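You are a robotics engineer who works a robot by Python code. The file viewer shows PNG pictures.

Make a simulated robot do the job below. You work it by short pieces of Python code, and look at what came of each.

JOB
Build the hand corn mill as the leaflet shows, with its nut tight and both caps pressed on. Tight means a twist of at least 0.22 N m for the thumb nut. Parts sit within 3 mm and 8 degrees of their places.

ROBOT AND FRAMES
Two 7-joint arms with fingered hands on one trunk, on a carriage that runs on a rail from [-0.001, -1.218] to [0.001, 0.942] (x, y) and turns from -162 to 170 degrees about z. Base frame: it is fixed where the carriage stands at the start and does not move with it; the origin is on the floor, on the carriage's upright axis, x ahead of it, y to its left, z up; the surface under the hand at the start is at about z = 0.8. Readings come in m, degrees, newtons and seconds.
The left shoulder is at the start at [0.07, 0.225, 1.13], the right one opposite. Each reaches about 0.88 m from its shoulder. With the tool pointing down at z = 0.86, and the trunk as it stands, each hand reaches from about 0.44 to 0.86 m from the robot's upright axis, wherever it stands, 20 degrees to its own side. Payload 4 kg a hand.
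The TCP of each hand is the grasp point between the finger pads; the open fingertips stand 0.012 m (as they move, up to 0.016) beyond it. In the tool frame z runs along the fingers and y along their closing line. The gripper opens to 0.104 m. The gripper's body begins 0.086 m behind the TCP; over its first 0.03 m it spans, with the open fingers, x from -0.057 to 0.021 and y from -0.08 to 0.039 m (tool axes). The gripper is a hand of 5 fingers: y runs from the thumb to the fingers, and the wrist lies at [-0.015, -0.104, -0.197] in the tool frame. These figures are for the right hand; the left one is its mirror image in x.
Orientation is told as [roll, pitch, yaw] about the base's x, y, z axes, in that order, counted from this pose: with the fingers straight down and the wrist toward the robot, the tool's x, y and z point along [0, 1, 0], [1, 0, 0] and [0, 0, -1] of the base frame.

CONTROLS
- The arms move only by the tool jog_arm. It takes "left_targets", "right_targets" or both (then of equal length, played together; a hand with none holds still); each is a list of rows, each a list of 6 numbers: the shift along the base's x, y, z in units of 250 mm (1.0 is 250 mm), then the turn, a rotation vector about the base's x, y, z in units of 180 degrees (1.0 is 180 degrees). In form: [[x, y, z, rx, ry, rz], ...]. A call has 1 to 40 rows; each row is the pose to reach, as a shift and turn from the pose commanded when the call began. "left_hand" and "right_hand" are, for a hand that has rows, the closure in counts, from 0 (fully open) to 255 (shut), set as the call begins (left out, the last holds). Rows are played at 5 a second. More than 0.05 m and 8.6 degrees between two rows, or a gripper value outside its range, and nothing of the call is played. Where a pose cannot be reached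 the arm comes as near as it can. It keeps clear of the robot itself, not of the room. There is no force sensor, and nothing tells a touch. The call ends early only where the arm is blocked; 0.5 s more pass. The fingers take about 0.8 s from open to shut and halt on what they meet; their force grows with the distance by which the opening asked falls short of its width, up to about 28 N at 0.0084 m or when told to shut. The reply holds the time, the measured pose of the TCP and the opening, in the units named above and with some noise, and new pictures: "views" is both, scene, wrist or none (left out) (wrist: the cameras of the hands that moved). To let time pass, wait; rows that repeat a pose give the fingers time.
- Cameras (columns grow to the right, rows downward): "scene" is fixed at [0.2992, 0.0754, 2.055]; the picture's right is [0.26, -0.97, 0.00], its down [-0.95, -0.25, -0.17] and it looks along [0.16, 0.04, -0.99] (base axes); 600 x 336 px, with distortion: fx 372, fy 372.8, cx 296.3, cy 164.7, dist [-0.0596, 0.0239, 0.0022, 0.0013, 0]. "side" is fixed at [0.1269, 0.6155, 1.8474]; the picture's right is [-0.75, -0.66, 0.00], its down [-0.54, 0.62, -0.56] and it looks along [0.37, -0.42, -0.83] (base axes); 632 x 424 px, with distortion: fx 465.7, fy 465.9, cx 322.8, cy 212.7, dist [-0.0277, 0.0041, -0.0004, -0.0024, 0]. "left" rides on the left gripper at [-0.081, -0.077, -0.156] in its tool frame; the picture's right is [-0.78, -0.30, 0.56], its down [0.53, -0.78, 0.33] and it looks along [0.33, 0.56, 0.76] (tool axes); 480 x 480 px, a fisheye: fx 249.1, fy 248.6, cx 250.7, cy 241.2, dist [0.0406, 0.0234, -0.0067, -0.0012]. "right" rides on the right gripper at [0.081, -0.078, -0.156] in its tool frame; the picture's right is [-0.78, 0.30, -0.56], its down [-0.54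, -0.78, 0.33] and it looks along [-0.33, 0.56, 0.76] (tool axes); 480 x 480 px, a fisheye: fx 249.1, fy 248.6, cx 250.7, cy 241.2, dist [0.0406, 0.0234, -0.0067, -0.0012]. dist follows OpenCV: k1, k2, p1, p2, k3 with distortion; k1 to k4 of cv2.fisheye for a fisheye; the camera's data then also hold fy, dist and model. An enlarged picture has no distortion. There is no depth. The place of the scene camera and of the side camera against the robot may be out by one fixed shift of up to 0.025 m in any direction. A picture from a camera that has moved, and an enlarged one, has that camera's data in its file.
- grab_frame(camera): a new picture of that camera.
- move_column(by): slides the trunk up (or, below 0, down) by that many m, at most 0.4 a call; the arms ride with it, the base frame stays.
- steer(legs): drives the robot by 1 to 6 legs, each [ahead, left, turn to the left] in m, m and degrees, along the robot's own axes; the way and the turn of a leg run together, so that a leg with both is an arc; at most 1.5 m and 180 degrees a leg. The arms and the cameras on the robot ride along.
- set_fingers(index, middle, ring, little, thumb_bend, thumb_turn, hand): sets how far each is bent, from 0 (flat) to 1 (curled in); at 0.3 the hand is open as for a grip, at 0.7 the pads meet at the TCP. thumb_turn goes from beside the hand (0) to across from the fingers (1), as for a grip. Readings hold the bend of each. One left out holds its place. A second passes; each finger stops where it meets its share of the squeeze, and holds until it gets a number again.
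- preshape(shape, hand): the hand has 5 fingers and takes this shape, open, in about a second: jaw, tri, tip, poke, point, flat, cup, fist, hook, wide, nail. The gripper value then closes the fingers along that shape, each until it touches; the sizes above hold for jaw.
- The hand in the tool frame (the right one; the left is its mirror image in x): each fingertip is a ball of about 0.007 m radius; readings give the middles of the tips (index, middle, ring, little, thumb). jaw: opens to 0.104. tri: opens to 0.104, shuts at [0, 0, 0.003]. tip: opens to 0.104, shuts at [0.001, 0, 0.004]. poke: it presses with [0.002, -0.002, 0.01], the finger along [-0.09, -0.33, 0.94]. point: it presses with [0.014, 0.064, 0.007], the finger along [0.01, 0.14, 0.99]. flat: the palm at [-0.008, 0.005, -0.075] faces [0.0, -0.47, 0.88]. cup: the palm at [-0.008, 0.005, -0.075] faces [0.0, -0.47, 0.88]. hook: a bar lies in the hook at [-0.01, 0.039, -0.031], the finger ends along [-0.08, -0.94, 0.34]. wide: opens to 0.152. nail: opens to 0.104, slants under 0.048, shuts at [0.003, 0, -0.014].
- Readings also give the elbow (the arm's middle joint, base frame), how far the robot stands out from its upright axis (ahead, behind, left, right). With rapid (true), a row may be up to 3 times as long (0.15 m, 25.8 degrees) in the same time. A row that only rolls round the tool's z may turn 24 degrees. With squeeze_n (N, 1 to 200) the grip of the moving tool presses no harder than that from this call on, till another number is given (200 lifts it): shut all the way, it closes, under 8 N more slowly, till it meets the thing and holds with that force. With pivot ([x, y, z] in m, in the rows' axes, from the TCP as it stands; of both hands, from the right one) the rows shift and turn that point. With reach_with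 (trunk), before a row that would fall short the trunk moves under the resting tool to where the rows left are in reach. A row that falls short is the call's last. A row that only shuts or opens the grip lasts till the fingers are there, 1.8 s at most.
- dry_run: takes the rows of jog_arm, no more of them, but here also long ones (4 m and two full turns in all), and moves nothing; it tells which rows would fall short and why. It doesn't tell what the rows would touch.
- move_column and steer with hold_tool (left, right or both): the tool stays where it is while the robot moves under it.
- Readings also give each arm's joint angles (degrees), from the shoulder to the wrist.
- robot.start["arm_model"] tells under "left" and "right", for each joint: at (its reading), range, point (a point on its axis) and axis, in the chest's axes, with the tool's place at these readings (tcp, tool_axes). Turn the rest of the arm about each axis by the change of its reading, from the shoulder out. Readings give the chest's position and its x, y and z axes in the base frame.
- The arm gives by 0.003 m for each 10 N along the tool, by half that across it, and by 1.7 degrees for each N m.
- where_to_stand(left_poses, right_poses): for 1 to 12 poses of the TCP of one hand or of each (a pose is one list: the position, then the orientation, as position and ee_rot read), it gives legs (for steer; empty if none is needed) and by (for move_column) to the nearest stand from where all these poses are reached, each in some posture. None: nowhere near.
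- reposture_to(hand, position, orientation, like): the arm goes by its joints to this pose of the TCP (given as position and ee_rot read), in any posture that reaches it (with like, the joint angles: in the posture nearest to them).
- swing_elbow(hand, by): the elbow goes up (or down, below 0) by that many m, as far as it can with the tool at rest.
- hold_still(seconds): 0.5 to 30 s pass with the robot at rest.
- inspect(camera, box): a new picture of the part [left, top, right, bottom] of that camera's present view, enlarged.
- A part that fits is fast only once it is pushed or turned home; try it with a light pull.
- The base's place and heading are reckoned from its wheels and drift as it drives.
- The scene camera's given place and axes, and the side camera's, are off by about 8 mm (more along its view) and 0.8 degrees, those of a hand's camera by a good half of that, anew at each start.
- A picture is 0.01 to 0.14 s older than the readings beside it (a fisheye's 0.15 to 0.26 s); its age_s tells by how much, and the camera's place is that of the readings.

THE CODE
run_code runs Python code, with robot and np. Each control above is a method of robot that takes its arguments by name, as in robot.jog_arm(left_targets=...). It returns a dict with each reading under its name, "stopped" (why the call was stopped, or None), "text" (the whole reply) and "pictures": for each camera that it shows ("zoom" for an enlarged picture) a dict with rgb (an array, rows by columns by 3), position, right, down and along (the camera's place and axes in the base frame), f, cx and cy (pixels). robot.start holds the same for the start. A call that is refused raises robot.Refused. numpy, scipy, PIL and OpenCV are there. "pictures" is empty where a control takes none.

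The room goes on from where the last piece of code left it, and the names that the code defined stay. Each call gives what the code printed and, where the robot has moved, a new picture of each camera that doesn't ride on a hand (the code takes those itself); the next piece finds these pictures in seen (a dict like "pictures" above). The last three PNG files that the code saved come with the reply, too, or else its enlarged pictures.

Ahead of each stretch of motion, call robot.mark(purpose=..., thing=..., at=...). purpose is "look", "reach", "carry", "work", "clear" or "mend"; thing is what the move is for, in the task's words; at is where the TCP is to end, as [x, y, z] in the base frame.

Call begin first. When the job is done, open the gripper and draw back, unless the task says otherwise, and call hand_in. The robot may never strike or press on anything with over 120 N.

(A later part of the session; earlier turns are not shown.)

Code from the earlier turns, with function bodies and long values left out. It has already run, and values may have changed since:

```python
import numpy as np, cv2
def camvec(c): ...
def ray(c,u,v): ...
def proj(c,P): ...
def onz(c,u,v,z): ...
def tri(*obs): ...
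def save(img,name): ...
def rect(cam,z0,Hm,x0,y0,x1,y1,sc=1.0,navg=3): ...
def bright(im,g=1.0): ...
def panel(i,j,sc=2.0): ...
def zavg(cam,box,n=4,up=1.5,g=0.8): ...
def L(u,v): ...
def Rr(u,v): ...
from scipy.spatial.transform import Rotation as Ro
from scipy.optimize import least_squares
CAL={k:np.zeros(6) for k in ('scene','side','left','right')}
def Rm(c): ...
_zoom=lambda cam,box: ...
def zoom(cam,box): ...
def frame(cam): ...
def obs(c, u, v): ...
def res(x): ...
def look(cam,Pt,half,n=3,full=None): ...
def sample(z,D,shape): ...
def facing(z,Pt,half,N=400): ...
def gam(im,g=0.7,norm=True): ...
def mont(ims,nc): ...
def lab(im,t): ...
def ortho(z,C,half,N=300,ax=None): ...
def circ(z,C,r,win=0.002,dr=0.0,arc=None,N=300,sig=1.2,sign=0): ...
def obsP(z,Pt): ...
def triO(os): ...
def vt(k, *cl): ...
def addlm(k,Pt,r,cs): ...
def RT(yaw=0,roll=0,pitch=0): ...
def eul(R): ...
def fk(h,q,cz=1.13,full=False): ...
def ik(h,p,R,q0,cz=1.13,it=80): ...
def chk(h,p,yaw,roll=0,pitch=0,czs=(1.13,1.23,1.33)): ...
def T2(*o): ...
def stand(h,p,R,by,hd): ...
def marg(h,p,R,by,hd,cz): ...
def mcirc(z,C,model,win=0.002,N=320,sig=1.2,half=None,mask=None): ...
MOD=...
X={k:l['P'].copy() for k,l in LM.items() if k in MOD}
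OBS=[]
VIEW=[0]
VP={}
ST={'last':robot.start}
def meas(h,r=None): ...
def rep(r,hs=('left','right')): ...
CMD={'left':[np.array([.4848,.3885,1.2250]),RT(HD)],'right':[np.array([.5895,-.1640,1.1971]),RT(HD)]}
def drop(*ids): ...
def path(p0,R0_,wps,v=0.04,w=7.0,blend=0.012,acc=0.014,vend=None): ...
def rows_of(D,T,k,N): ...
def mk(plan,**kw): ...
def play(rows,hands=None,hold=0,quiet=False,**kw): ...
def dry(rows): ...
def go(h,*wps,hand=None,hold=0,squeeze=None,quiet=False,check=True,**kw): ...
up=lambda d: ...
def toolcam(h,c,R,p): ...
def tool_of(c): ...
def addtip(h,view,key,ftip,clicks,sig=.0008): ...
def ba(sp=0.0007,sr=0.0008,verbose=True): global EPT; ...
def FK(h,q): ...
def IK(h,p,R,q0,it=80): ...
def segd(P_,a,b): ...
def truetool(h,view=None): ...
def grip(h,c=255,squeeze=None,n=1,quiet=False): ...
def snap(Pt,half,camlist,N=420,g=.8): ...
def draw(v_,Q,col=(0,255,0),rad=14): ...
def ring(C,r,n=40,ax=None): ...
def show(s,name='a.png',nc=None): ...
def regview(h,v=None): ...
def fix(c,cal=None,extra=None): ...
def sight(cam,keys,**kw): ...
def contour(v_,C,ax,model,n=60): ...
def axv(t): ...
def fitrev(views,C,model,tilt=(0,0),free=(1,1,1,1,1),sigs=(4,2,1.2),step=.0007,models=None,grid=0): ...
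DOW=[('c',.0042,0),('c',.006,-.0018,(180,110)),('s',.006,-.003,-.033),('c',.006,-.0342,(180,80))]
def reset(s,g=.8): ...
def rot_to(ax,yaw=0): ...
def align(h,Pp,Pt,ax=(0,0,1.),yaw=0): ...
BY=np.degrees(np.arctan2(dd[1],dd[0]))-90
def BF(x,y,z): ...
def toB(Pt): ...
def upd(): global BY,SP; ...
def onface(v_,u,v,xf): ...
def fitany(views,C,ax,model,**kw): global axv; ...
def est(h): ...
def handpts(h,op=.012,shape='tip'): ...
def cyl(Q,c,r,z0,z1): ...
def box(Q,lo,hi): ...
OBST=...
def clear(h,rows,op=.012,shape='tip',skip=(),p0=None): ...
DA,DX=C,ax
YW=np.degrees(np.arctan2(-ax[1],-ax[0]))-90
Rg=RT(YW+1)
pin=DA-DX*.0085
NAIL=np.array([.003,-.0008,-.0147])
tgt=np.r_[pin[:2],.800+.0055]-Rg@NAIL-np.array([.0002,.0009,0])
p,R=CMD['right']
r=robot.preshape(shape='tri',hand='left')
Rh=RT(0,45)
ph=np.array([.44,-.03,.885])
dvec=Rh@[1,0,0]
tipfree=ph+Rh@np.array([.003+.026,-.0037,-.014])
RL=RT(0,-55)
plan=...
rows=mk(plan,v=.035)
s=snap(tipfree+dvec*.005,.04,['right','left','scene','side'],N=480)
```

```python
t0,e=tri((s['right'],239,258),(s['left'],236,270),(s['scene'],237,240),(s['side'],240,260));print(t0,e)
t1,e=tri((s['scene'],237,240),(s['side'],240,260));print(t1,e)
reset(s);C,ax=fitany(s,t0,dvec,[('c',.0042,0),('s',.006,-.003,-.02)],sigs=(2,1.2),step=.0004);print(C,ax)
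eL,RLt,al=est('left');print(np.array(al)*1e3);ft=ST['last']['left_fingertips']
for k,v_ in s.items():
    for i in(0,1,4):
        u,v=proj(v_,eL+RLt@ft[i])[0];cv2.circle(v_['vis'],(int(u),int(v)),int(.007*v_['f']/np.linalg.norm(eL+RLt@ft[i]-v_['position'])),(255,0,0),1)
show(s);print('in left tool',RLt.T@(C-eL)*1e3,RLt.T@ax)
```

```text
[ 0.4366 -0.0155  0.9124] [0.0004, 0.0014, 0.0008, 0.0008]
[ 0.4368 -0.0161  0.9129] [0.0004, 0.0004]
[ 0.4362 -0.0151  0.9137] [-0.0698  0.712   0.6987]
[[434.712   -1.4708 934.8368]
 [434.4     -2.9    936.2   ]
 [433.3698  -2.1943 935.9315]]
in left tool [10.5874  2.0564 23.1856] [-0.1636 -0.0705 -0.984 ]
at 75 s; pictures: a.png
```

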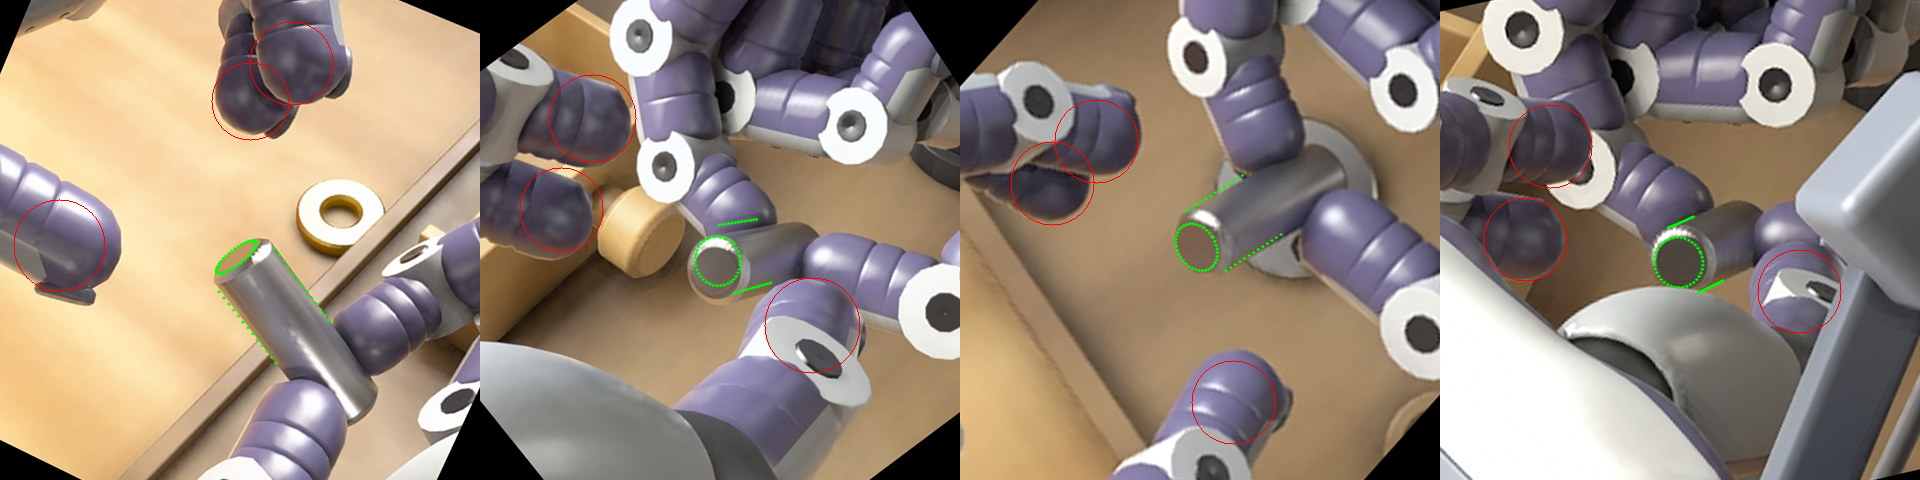

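```python
r=robot.preshape(shape='tip',hand='left');ST['last']=r
DT,DAX=C.copy(),ax.copy()
RL=rot_to(DAX).T@RT(0,-13)
biasL=eL-CMD['left'][0]
tgt=DT-DAX*.0065-RL@np.array([0,.0005,.0035])
rows=mk({'left':[(tgt-biasL+DAX*.018,RL),(tgt-biasL,RL)]},v=.012,blend=.003);assert dry(rows)
play(rows,{'left':195},hold=1)
ft=ST['last']['left_fingertips'];print(ft[0::4])
s=snap(DT-DAX*.008,.028,['right','left','scene'],N=560);show(s)
```

```text
t=77.3 left p [437.1 -15.2 911.9] rot [-58.7, -4.1, 1.8] err [-1.  -2.4  0. ] [-0.2 -0.1  0.1] open 0.028 q [ 21  14 -54 110  36 -42  58] el [0.08 0.35 0.9 ]
[[-0.0005, 0.0215, 0.0041], [-0.0003, -0.0218, 0.0028]]
at 77 s; pictures: scene, side, a.png
```

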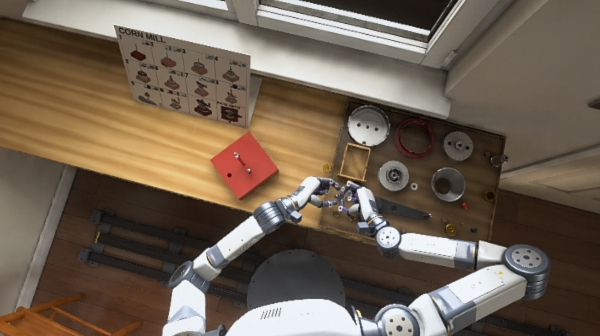

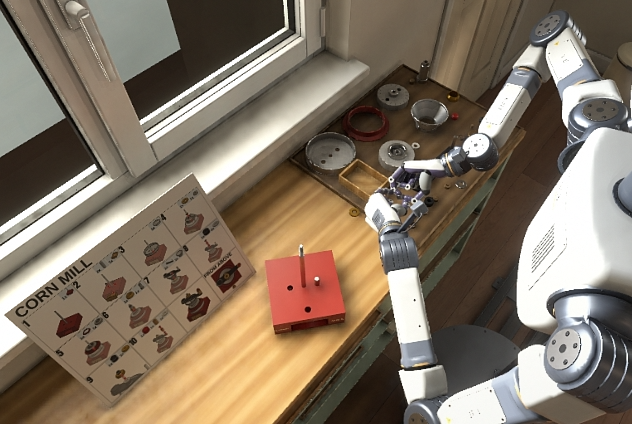

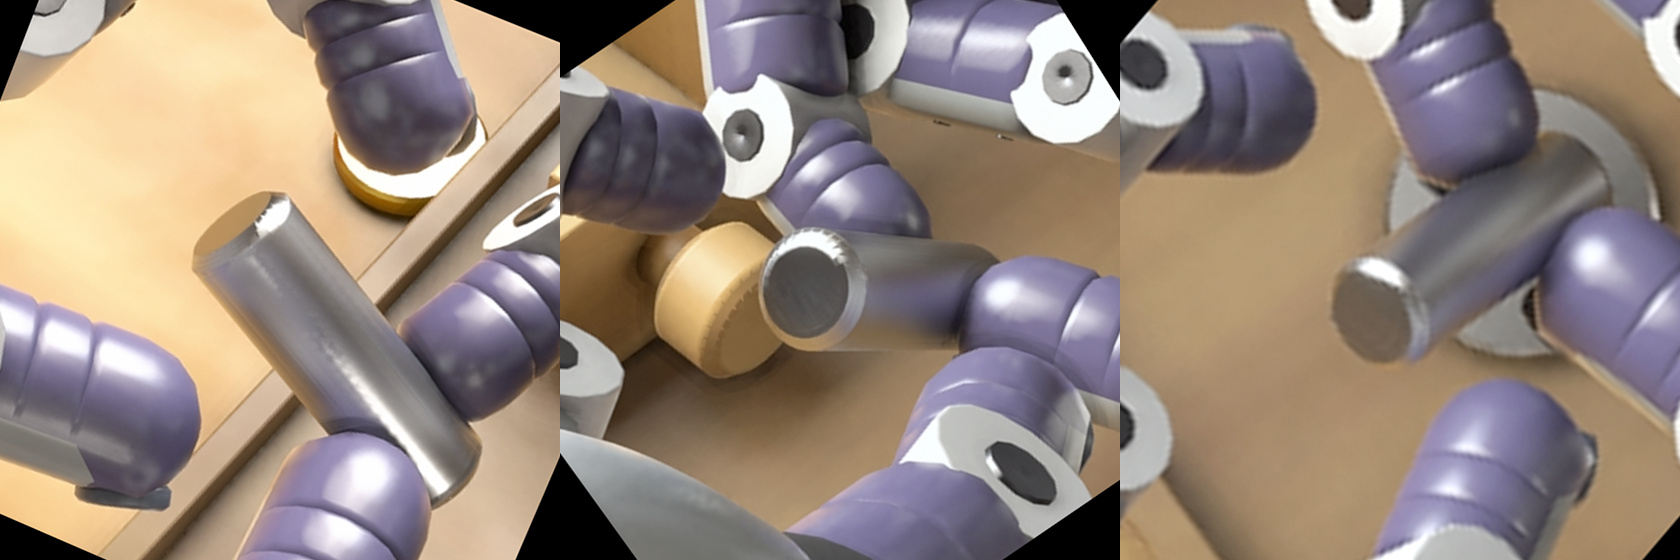

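```python
def t3(*uv): return tri(*[(v_,u,v) for v_,(u,v) in zip(s.values(),uv) if u is not None])
I_,e1=t3((401,103),(99,168),(125,105));T_,e2=t3((123,410),(446,432),(383,458));D_,e3=t3((234,226),(244,290),(252,318))
R=CMD['left'][1];print(e1,e2,e3);c=D_-DAX*.0065
print('index',R.T@(I_-c)*1e3,'thumb',R.T@(T_-c)*1e3,'mid',R.T@((I_+T_)/2-c)*1e3)
pc,Rc=tool_of(frame('left'));print('by left cam',Rc.T@(pc-(ray(s['left'],244,290)[0]+ray(s['left'],244,290)[1]*np.linalg.norm(D_-s['left']['position'])-DAX*.0065))*1e3)
```

```text
[0.0009, 0.0007, 0.0004] [0.0011, 0.0021, 0.0011] [0.0008, 0.0007, 0.001]
index [ 0.1698 24.2917 -1.4737] thumb [  0.8444 -20.8912  -1.6772] mid [ 0.5071  1.7002 -1.5754]
by left cam [-0.9915  1.5143 -5.8329]
at 77 s; pictures: none, as the robot has not moved
```

```python
p,R=CMD['left']
go('left',(p+R@np.array([0,-.0018,.0017]),None),v=.003,check=False)
grip('left',255,8,n=5)
s=snap(DT-DAX*.008,.028,['right','left','scene'],N=500);show(s)
```

```text
t=78.0 left p [435.6 -15.1 911.6] rot [-58.7, -4.1, 1.8] err [-0.8 -0.8  0.7] [-0.2 -0.1  0.1] open 0.0242 q [ 21  14 -55 111  35 -42  58] el [0.08 0.35 0.9 ]
t=80.4 left p [435.5 -15.1 911.6] rot [-58.7, -4.2, 1.8] err [-0.9 -0.8  0.7] [-0.2 -0.2  0.1] open 0.0083 q [ 21  14 -55 111  35 -42  58] el [0.08 0.34 0.9 ]
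  tips [-0.0004, 0.0101, 0.0041] [0.0002, -0.0109, 0.0026] [0.67, 1.0, 1.0, 1.0, 0.68, 1.0]
at 80 s; pictures: scene, side, a.png
```

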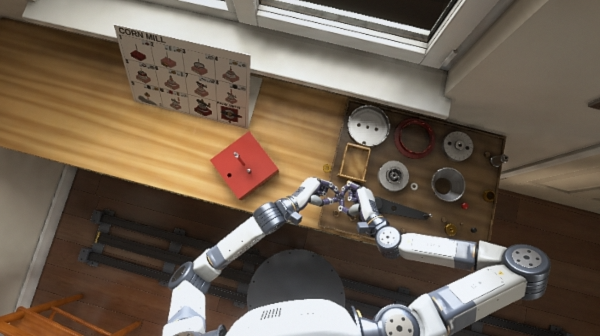

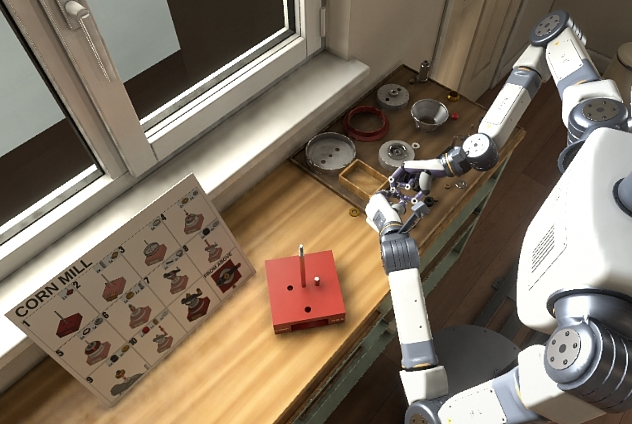

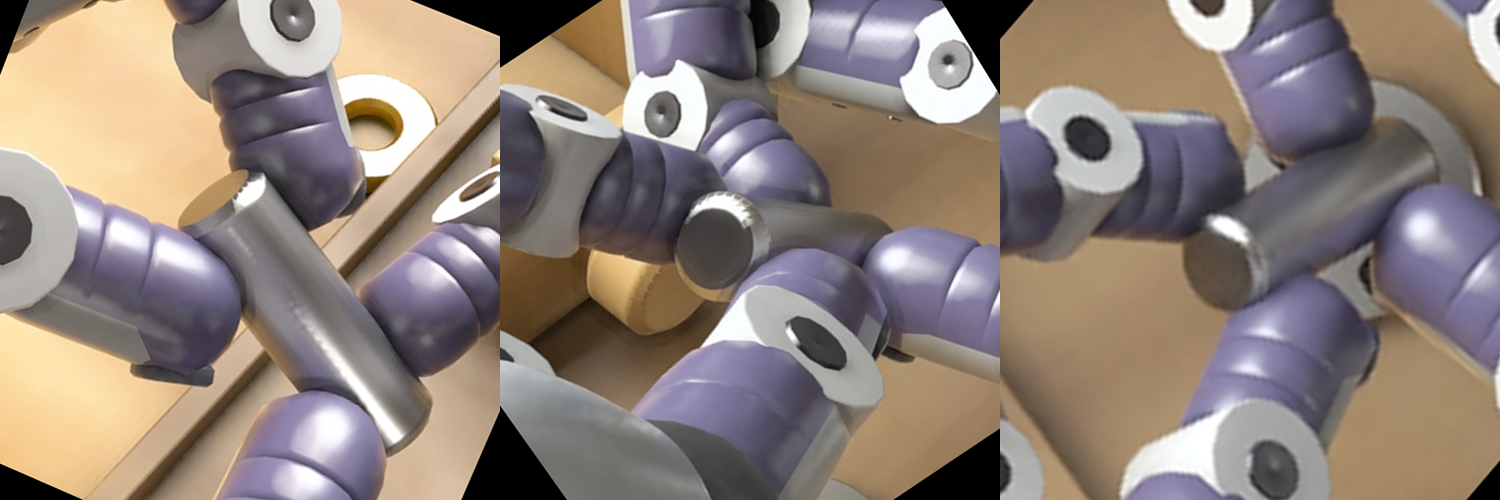

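```python
I_,e1=t3((298,165),(170,207),(183,180));T_,e2=t3((168,302),(305,320),(303,345));D_,e3=t3((213,202),(218,243),(218,265))
R=CMD['left'][1];print(e1,e2,e3)
c=D_-DAX*((D_-(I_+T_)/2)@DAX);print('depth',(D_-c)@DAX*1e3,'index',R.T@(I_-c)*1e3,'thumb',R.T@(T_-c)*1e3)
pc,Rc=tool_of(frame('left'));p_,w_=ray(s['left'],218,243);Dl=Rc.T@(p_+w_*np.linalg.norm(D_-p_)-pc);a_=Rc.T@DAX
print('dowel at ball height, left tool',(Dl+a_*(.0035-Dl[2])/a_[2])*1e3,Dl*1e3)
```

```text
[0.0009, 0.0008, 0.0005] [0.0005, 0.0008, 0.0011] [0.0003, 0.0002, 0.0004]
depth 4.766545776318606 index [ 1.0425 10.5511  0.1302] thumb [  1.3564 -11.9086  -0.6841]
dowel at ball height, left tool [-0.9505  1.019   3.5   ] [-1.9021  1.0241 -0.5741]
at 80 s; pictures: none, as the robot has not moved
```

```python
play({'right':np.zeros((2,6))},{'right':160},quiet=True,squeeze_n=20)
robot.mark(purpose='carry',thing='second dowel pin',at=(X['hole2']+up(.023)).tolist())
pl,Rl=CMD['left'];pr,Rr_=CMD['right']
plan={'right':[(pr+[0,-.03,.0],None),([.53,-.2,.99],RT(25,10))],'left':[(pl+DAX*.025,None),([.40,.12,.935],RT(0,-30)),([.395,.30,.935],RT(0,-18)),([.45,.35,.925],RT(-15,-14)),(X['hole2']+[.001,.003,.046],RT(-25,-13))]}
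rows=mk(plan,v=.04);clear('left',rows,.012);assert dry(rows)
play(rows,hold=1);print(ST['last']['left_fingertips'][0::4])
ims=sight('left','hole2 chute d1top stip')
s=snap(X['hole2']+up(.025),.033,['left','scene','side'],N=510)
save(np.vstack([mont(ims+[ims[0]*0]*5,9),mont([v['vis'] for v in s.values()],3)]),'a.png')
```

```text
clear mm: {'spindle': (17, 10.75, [-6, 34, -37]), 'base': (35, 15.0, [0, -11, 3])} rows 15
t=85.6 right p [ 530.3 -199.1  990.5] rot [10.1, -0.2, 25.2] err [0.3 0.9 0.5] [ 0.2 -0.1  0.2] open 0.0406 q [ 74 102 -81 128  79 -45  31] el [ 0.23 -0.51  1.23]
t=85.6 left p [491.  315.4 906.4] rot [-13.1, -0.1, -25.1] err [ 3.1 -3.4 -0.4] [-0.1 -0.  -0.1] open 0.0056 q [ 49  36 -49  92  74 -68  -4] el [0.12 0.49 1.03]
[[-0.0011, 0.0119, 0.0035], [-0.0004, -0.0109, 0.0037]]
at 86 s; pictures: scene, side, a.png
```

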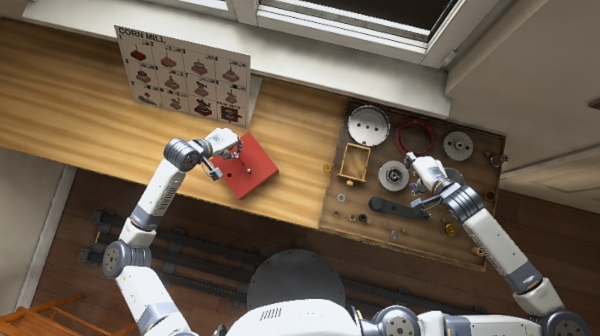

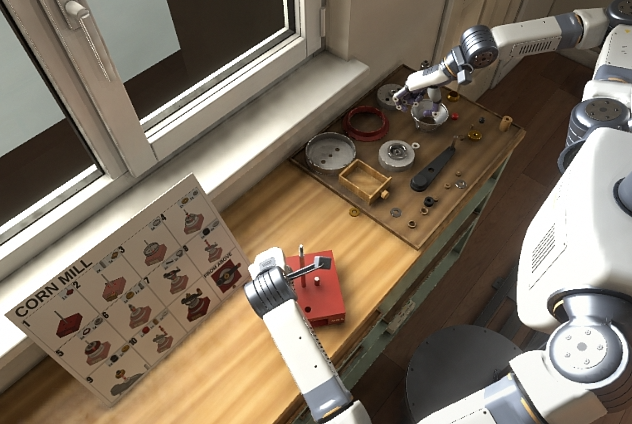

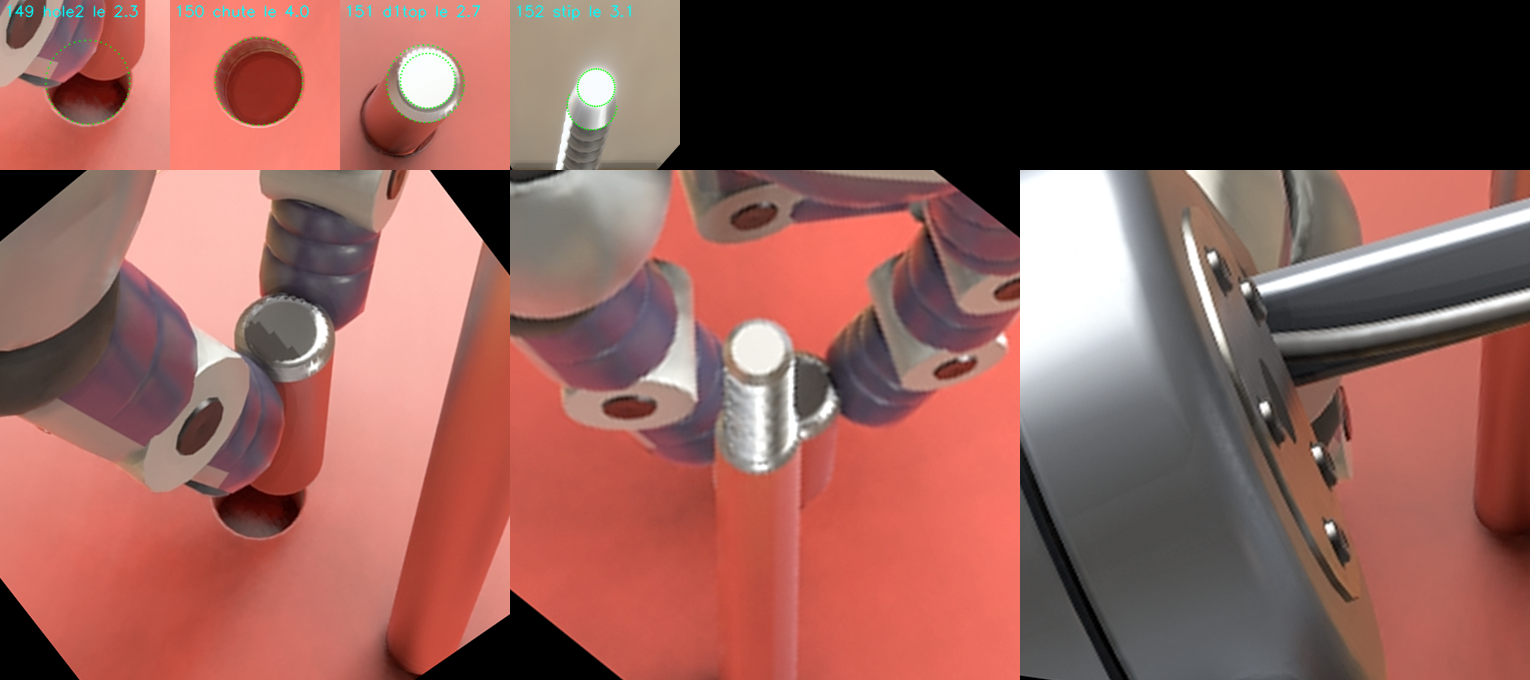

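```python
ba(verbose=False);upd()
s=snap(X['hole2']+up(.028),.028,['left','scene'],N=600)
p_,w_=ray(s['left'],*proj(s['left'],X['hole2']+up(.028))[0])
pt,Rt=truetool('left');t0=pt+Rt@np.array([-.0019,.001,-.0006]);print((t0-X['hole2'])*1e3)
C,ax=fitrev(s,t0,DOW,models={'scene':[('c',.0042,0),('s',.006,-.003,-.033)]},sigs=(3,2,1.2),step=.0004);bot=C-ax*.036
print('axis',ax,'bottom-hole',(bot-X['hole2'])*1e3,'top-hole',(C-X['hole2'])*1e3)
for v_ in s.values(): draw(v_,ring(X['hole2'],.0065),(255,255,0))
show(s)
```

```text
rms mm 0.281 bad []
scene [ 5.83 -5.24  9.18] [ 0.254 -0.033  0.656] +- [1.7 1.7 1.2]
side [-1.51  1.4  24.33] [-0.047  0.072 -0.226] +- [1.3 1.4 1.3]
left [ 0.48 -1.01 -3.05] [ 0.194  0.267 -0.166] +- [0.5 0.6 0.7]
right [-0.13  2.28 -9.67] [ 0.061 -0.045  0.31 ] +- [0.5 0.5 0.6]
[ 2.372  -2.402  46.9199]
axis [0.0403 0.0024 0.9992] bottom-hole [ 1.5091 -2.8002  9.4942] top-hole [ 2.9593 -2.715  45.4648]
at 86 s; pictures: a.png
```

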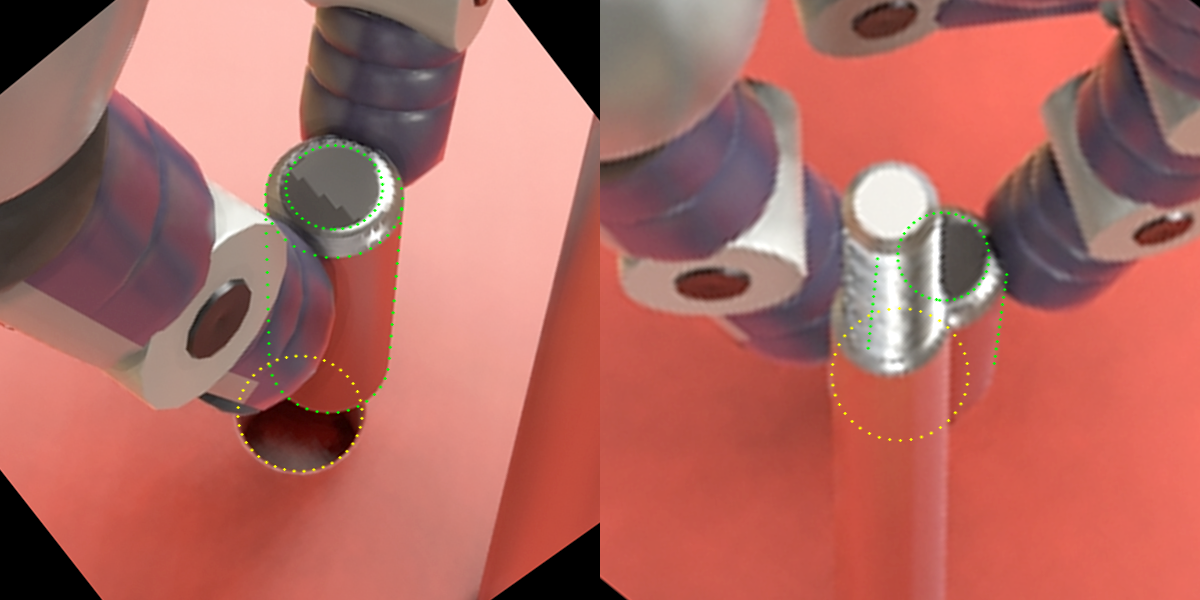

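```python
p1,R1=align('left',bot,X['hole2'],ax)
go('left',(p1+up(.002),R1),v=.005,w=3,hold=1)
ims=sight('left','chute d1top stip');ba(verbose=False) if False else None
def selfloc(h,view=None):
    """pose noise of the present hand view from its landmark sightings, the calibration held fixed"""
    view=view or VIEW[0];O=[o for o in OBS if o['view']==view and o['ok']];d=CAL[h]
    p=O[0]['p']+O[0]['R']@d[:3];w=np.array([o['R']@Ro.from_rotvec(d[3:]).apply(o['w']) for o in O]);Q=np.array([X[o['k']] for o in O])
    pri=est(h)[0]-tool_of(frame(h))[0]
    def err(x):
        ww=Ro.from_rotvec(x[3:]).apply(w);v=Q-p-x[:3];return v-ww*(v*ww).sum(1,keepdims=True)
    s_=least_squares(lambda x:np.r_[err(x).ravel()/.0002,(x[:3]-pri)/.0007,x[3:]/.0008],np.zeros(6),x_scale=1e-3,loss='soft_l1',f_scale=2)
    VP[view]=s_.x;print(h,'view',np.round(s_.x[:3]*1e3,2),'prior',np.round(pri*1e3,1),'res',{o['k']:float(round(e*1e3,2)) for o,e in zip(O,np.linalg.norm(err(s_.x),axis=1))})
selfloc('left')
s=snap(X['hole2']+up(.02),.026,['left','scene'],N=500)
C,ax=fitrev(s,X['hole2']+up(.038),DOW,models={'scene':[('c',.0042,0),('s',.006,-.003,-.033)]},sigs=(4,2,1.2),step=.0005,grid=.002);bot=C-ax*.036
print('axis',ax,'bottom-hole',(bot-X['hole2'])*1e3,'top-hole',(C-X['hole2'])*1e3)
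for v_ in s.values(): draw(v_,ring(X['hole2'],.0065),(255,255,0))
show(s)
```

```text
t=86.6 left p [485.9 318.  899.7] rot [-12.0, -1.9, -25.2] err [ 1.  -3.5  0.4] [-0.   0.2 -0.2] open 0.0062 q [ 47  38 -48  94  73 -65  -5] el [0.1  0.5  1.03]
left view [ 0.36 -0.01  0.46] prior [ 0.5 -0.2  0.3] res {'chute': 0.14, 'd1top': 0.04, 'stip': 0.15}
axis [-0.0055  0.0385  0.9992] bottom-hole [-1.2259 -0.8362  2.0607] top-hole [-1.424   0.5492 38.0335]
at 87 s; pictures: scene, side, a.png
```

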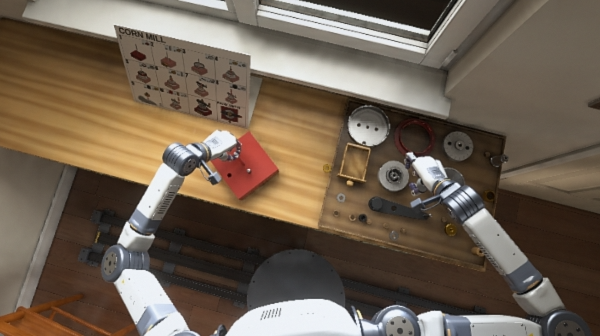

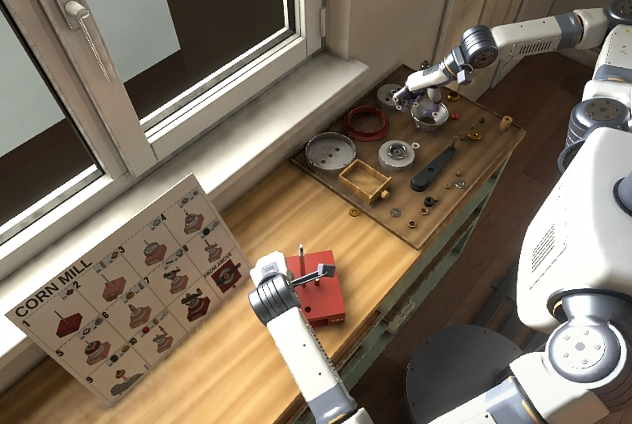

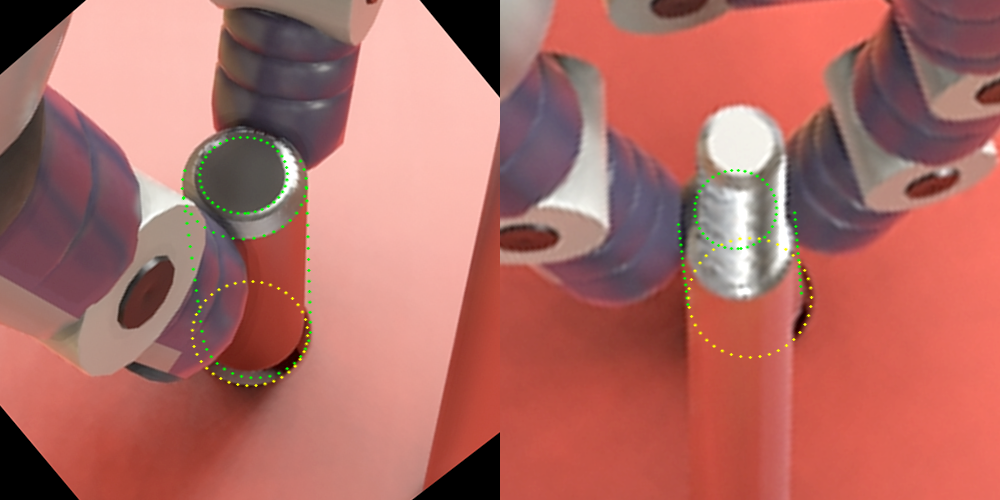

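```python
p,R=CMD['left'];d=np.array([.0009,.0001,0])
go('left',(p+d+up(-.002),None),(p+d+up(-.015),None),v=.005,blend=.001,hold=1,check=False)
print(ST['last']['left_fingertips'][0::4])
s=snap(X['hole2']+up(.012),.026,['left'],N=450)
for v_ in s.values(): draw(v_,ring(X['hole2']+up(.024),.0042,16));draw(v_,ring(X['hole2'],.0065,20))
show(s)
```

```text
t=87.9 left p [486.2 320.8 882.6] rot [-12.1, -2.0, -25.2] err [ 0.4 -0.8 -1.7] [-0.2  0.1 -0.2] open 0.0063 q [ 46  38 -48  92  73 -63  -7] el [0.1  0.49 1.02]
[[-0.0011, 0.011, 0.0045], [-0.0004, -0.0109, 0.0037]]
at 88 s; pictures: scene, side, a.png
```

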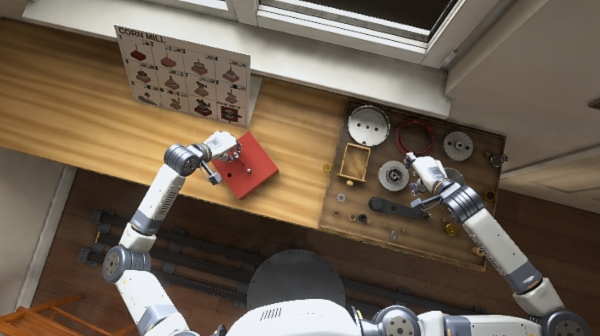

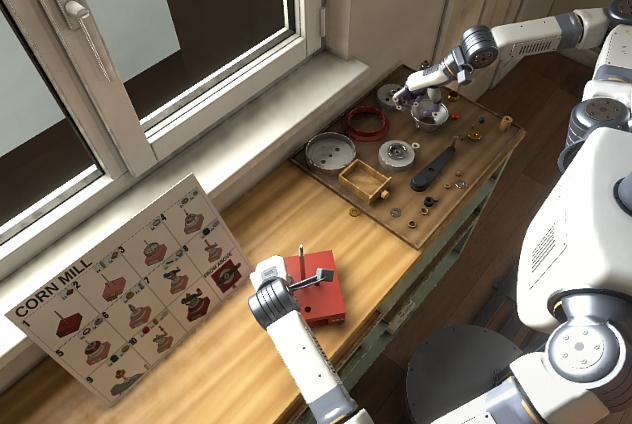

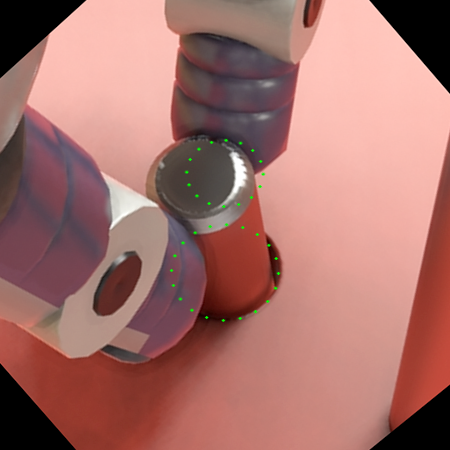

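```python
dv=snap(np.array([.562,-.058,.83]),.075,['scene','side','right'],N=600);show(dv,'b.png')
robot.mark(purpose='clear',thing='second dowel pin',at=[.45,.35,.93])
play({'left':np.zeros((2,6))},{'left':180},quiet=True,squeeze_n=20)
robot.mark(purpose='reach',thing='drawer',at=[.505,-.058,.828])
p,R=CMD['left']
rows=mk({'left':[(p+[0,.008,.035],None),([.44,.36,.94],RT(-15,-13)),([.385,.30,.95],RT(-5,-10)),([.40,.12,.95],RT(0,-5)),([.49,-.045,.91],RT(0,0))]});clear('left',rows,.03);assert dry(rows)
play(rows,hold=1)
X['d2top']=X['hole2']+up(.024);MOD['d2top']=MOD['d1top']
s=snap(X['hole2']+up(.012),.025,['scene','side'],N=400)
C,ax=fitrev({'side':s['side']},X['hole2']+up(.024),DOW[:2]+[('s',.006,-.003,-.018)],free=(0,1,1,0,0),sigs=(2,1.2),step=.0004,grid=.002)
print((C-X['hole2'])*1e3);show(s)
```

```text
clear mm: {'spindle': (20, 4.75, [-6, 38, -37]), 'base': (11, 0.0, [0, -20, 3])} rows 16
t=93.1 left p [491.1 -45.3 910.5] rot [-0.2, 0.2, 0.1] err [ 1.1 -0.3  0.5] [-0.2  0.2  0.1] open 0.0322 q [ 65 -10 -85  90  30 -88  73] el [0.29 0.27 1.07]
[ 0.     -0.5821 24.2097]
at 93 s; pictures: scene, side, b.png, a.png
```

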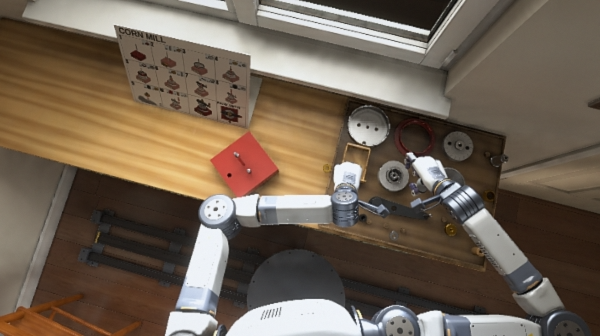

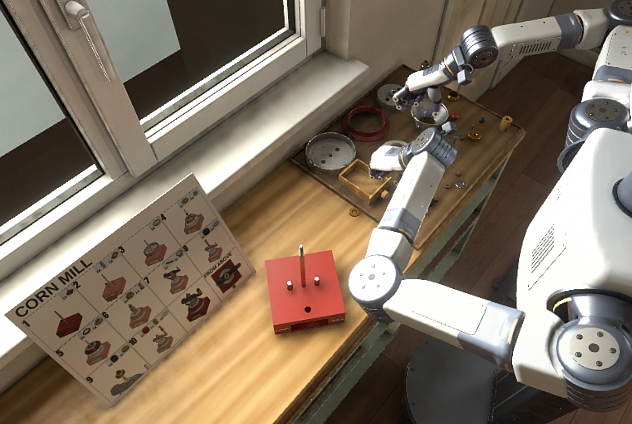

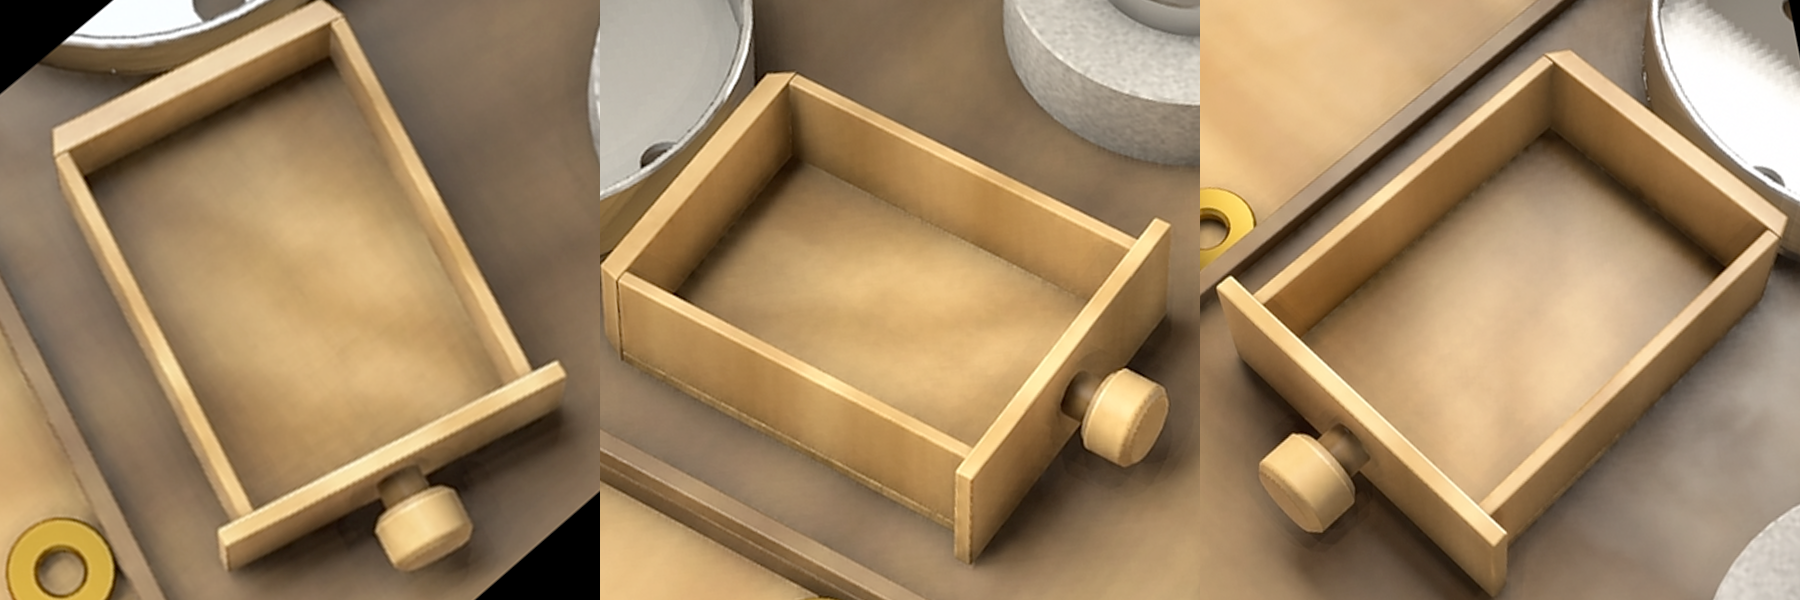

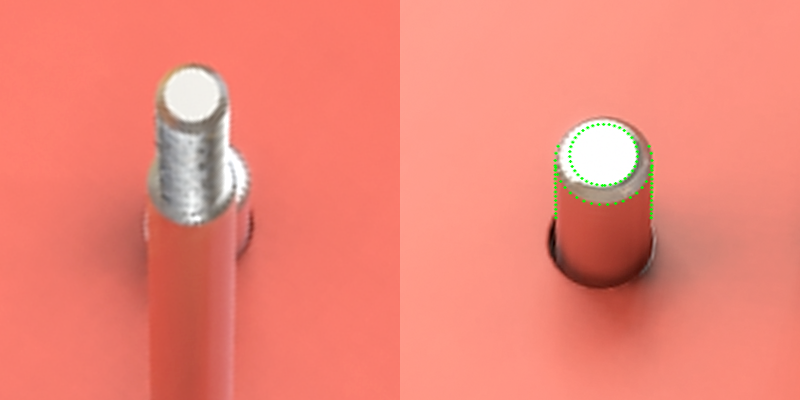

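```python
def td(a,b,c=None): 
    o=[(dv['scene'],*a),(dv['side'],*b)];X_,e=tri(*o);return X_,e
for n,a,b in (('inL',(218,526),(357,463)),('outL',(226,545),(371,476)),('inR',(557,361),(556,219)),('outR',(566,379),(570,227)),('botL',(229,572),(371,564)),('rearL',(56,157),(21,277)),('rearR',(345,20),(197,73)),('knob',(431,546),(547,428)),('tipL',(53,131),(3,262)),('tipR',(324,2),(170,75)),('floorR',(332,50),(192,156))):
    Q,e=td(a,b);print(n,np.round(Q*1e3,1),e)
def ony(v_,u,v,y):
    p,w=ray(v_,u,v);return p+w*(y-p[1])/w[1]
yl=td((56,157),(21,277))[0][1];print('wall bottom',ony(dv['side'],22,360,yl)*1e3,ony(dv['side'],355,526,yl)*1e3)
r=robot.preshape(shape='tri',hand='left');ST['last']=r
```

```text
inL [517.  -12.9 845.4] [0.0002, 0.0002]
outL [512.4 -12.6 843.8] [0.0001, 0.0001]
inR [ 516.8 -106.4  841.8] [0.0, 0.0]
outR [ 512.1 -106.1  841.8] [0.0004, 0.0004]
botL [512.1 -12.7 807.5] [0.0001, 0.0001]
rearL [619.5 -19.3 841.1] [0.0002, 0.0002]
rearR [619.4 -99.7 840. ] [0.0004, 0.0004]
knob [491.4 -59.3 826. ] [0.0007, 0.0007]
tipL [626.4 -21.6 839.9] [0.0, 0.0]
tipR [626.7 -97.6 836.8] [0.0002, 0.0002]
floorR [621.3 -97.9 807.8] [0.0004, 0.0004]
wall bottom [620.7572 -19.3007 806.4609] [520.9823 -19.3007 809.1275]
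at 94 s; pictures: scene, side
```

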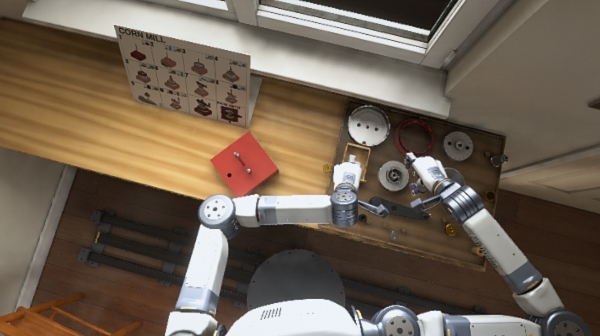

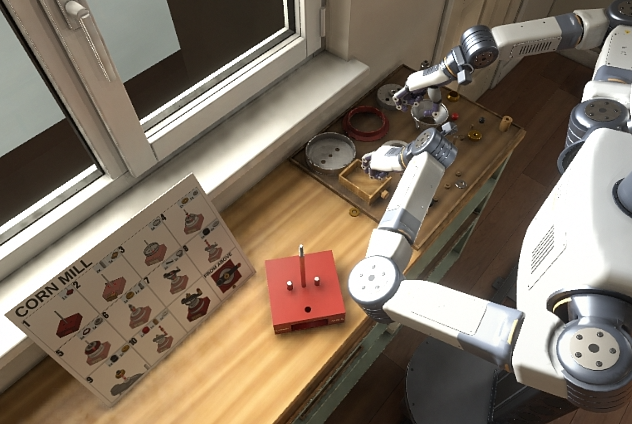

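```python
DO=np.array([.517,-.0595,.8075])
tgt=np.array([.5038,-.0598,.8290])
go('left',(tgt+up(.035),RT(0)),(tgt,RT(0)),hand=135,v=.025,vend=.004,blend=.005)
print((est('left')[0]-tgt)*1e3)
grip('left',255,16,n=4)
pg,Rg=est('left')[:2]
s=snap(DO+[-.005,0,.02],.05,['left','right'],N=500);show(s)
```

```text
t=95.8 left p [502.9 -60.5 830.6] rot [-0.1, -0.1, 0.2] err [-0.9 -0.7  1.6] [-0.1 -0.1  0.2] open 0.0464 q [ 59 -13 -91  79  24 -78  74] el [0.28 0.25 1.04]
[-0.3927 -0.4617  2.0658]
t=98.0 left p [503.  -60.4 830.7] rot [-0.1, -0.1, 0.2] err [-0.8 -0.6  1.7] [-0.1 -0.1  0.2] open 0.0203 q [ 59 -13 -91  79  24 -78  74] el [0.28 0.25 1.04]
  tips [-0.008, 0.0177, 0.0042] [0.0005, -0.0193, 0.0027] [0.62, 0.62, 0.99, 1.0, 0.62, 1.0]
at 98 s; pictures: scene, side, a.png
```

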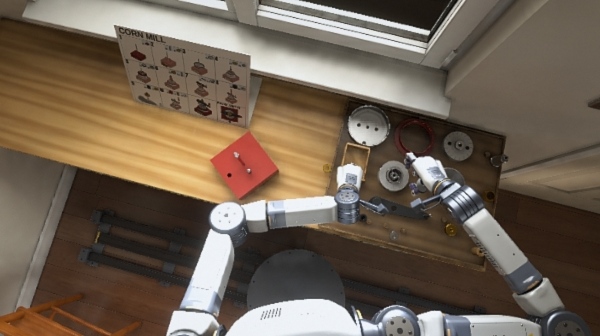

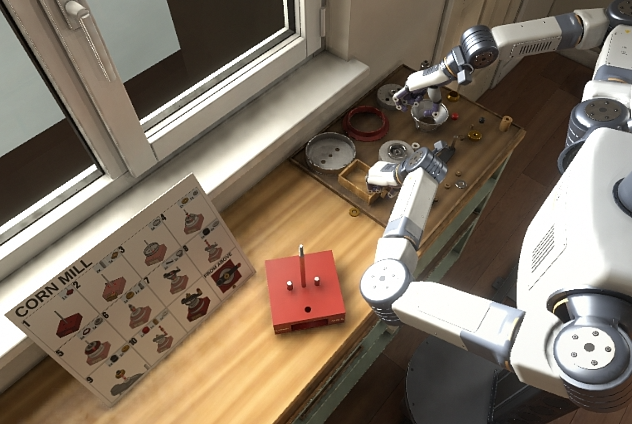

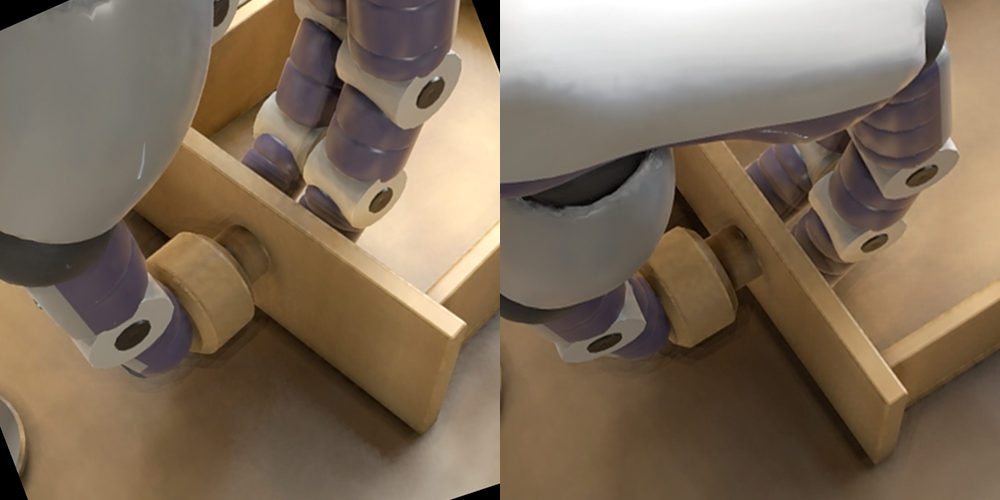

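```python
_handpts=handpts;HELD={'left':None,'right':None}
def handpts(h,op=.012,shape='tip'):
    Q=_handpts(h,op,shape);return Q if HELD[h] is None else np.vstack([Q,HELD[h]])
OBST['dowel2']=lambda Q:cyl(Q,X['hole2'],.006,.8,.886)
Dp=np.array([[x,y,z] for x in np.linspace(0,.11,6) for y in np.linspace(-.04,.04,5) for z in(0,.033)])
HELD['left']=np.c_[(DO+Dp-pg)@Rg,np.zeros(len(Dp))]
p,R=CMD['left'];RB=Ro.from_euler('z',BY,degrees=True).as_matrix()
dest=BF(-.08-.110-.012,0,-.052)+RB@(p-DO)
robot.mark(purpose='carry',thing='drawer',at=(dest+RB@[.074,0,0]).tolist())
rows=mk({'left':[(p+up(.06),None),([.38,.08,.915],RT(-15)),([.315,.27,.92],RT(-35)),(dest+[-.008,.006,.07],RT(BY)),(dest,RT(BY))]},v=.035,vend=.005);clear('left',rows,.025,'tri',skip=('table',));assert dry(rows)
play(rows,hold=1);print(ST['last']['left_fingertips'])
ims=sight('left','chute d1top stip');selfloc('left')
c=BF(-.125,0,-.03);dv=snap(c,.095,['left','scene','side'],N=660);show(dv)
```

```text
clear mm: {'spindle': (33, 15.5, [40, 123, -9]), 'base': (11, 23.0, [40, 123, -9]), 'dowel1': (10, 14.75, [40, 123, 24])} rows 23
t=103.0 left p [297.9 425.9 830.8] rot [0.0, 0.3, -38.4] err [-0.5  1.8  0.6] [ 0.2  0.2 -0.2] open 0.0197 q [ 65  76 -94 112  96 -34 -36] el [-0.06  0.57  1.16]
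[[-0.0079, 0.0171, 0.0042], [0.0083, 0.0169, 0.0045], [0.0245, -0.003, -0.0659], [0.0372, -0.0048, -0.0711], [0.0005, -0.0193, 0.0027]]
left view [-0.82 -0.65  0.93] prior [-0.6 -0.3 -0.1] res {'chute': 0.2, 'd1top': 0.29}
at 103 s; pictures: scene, side, a.png
```

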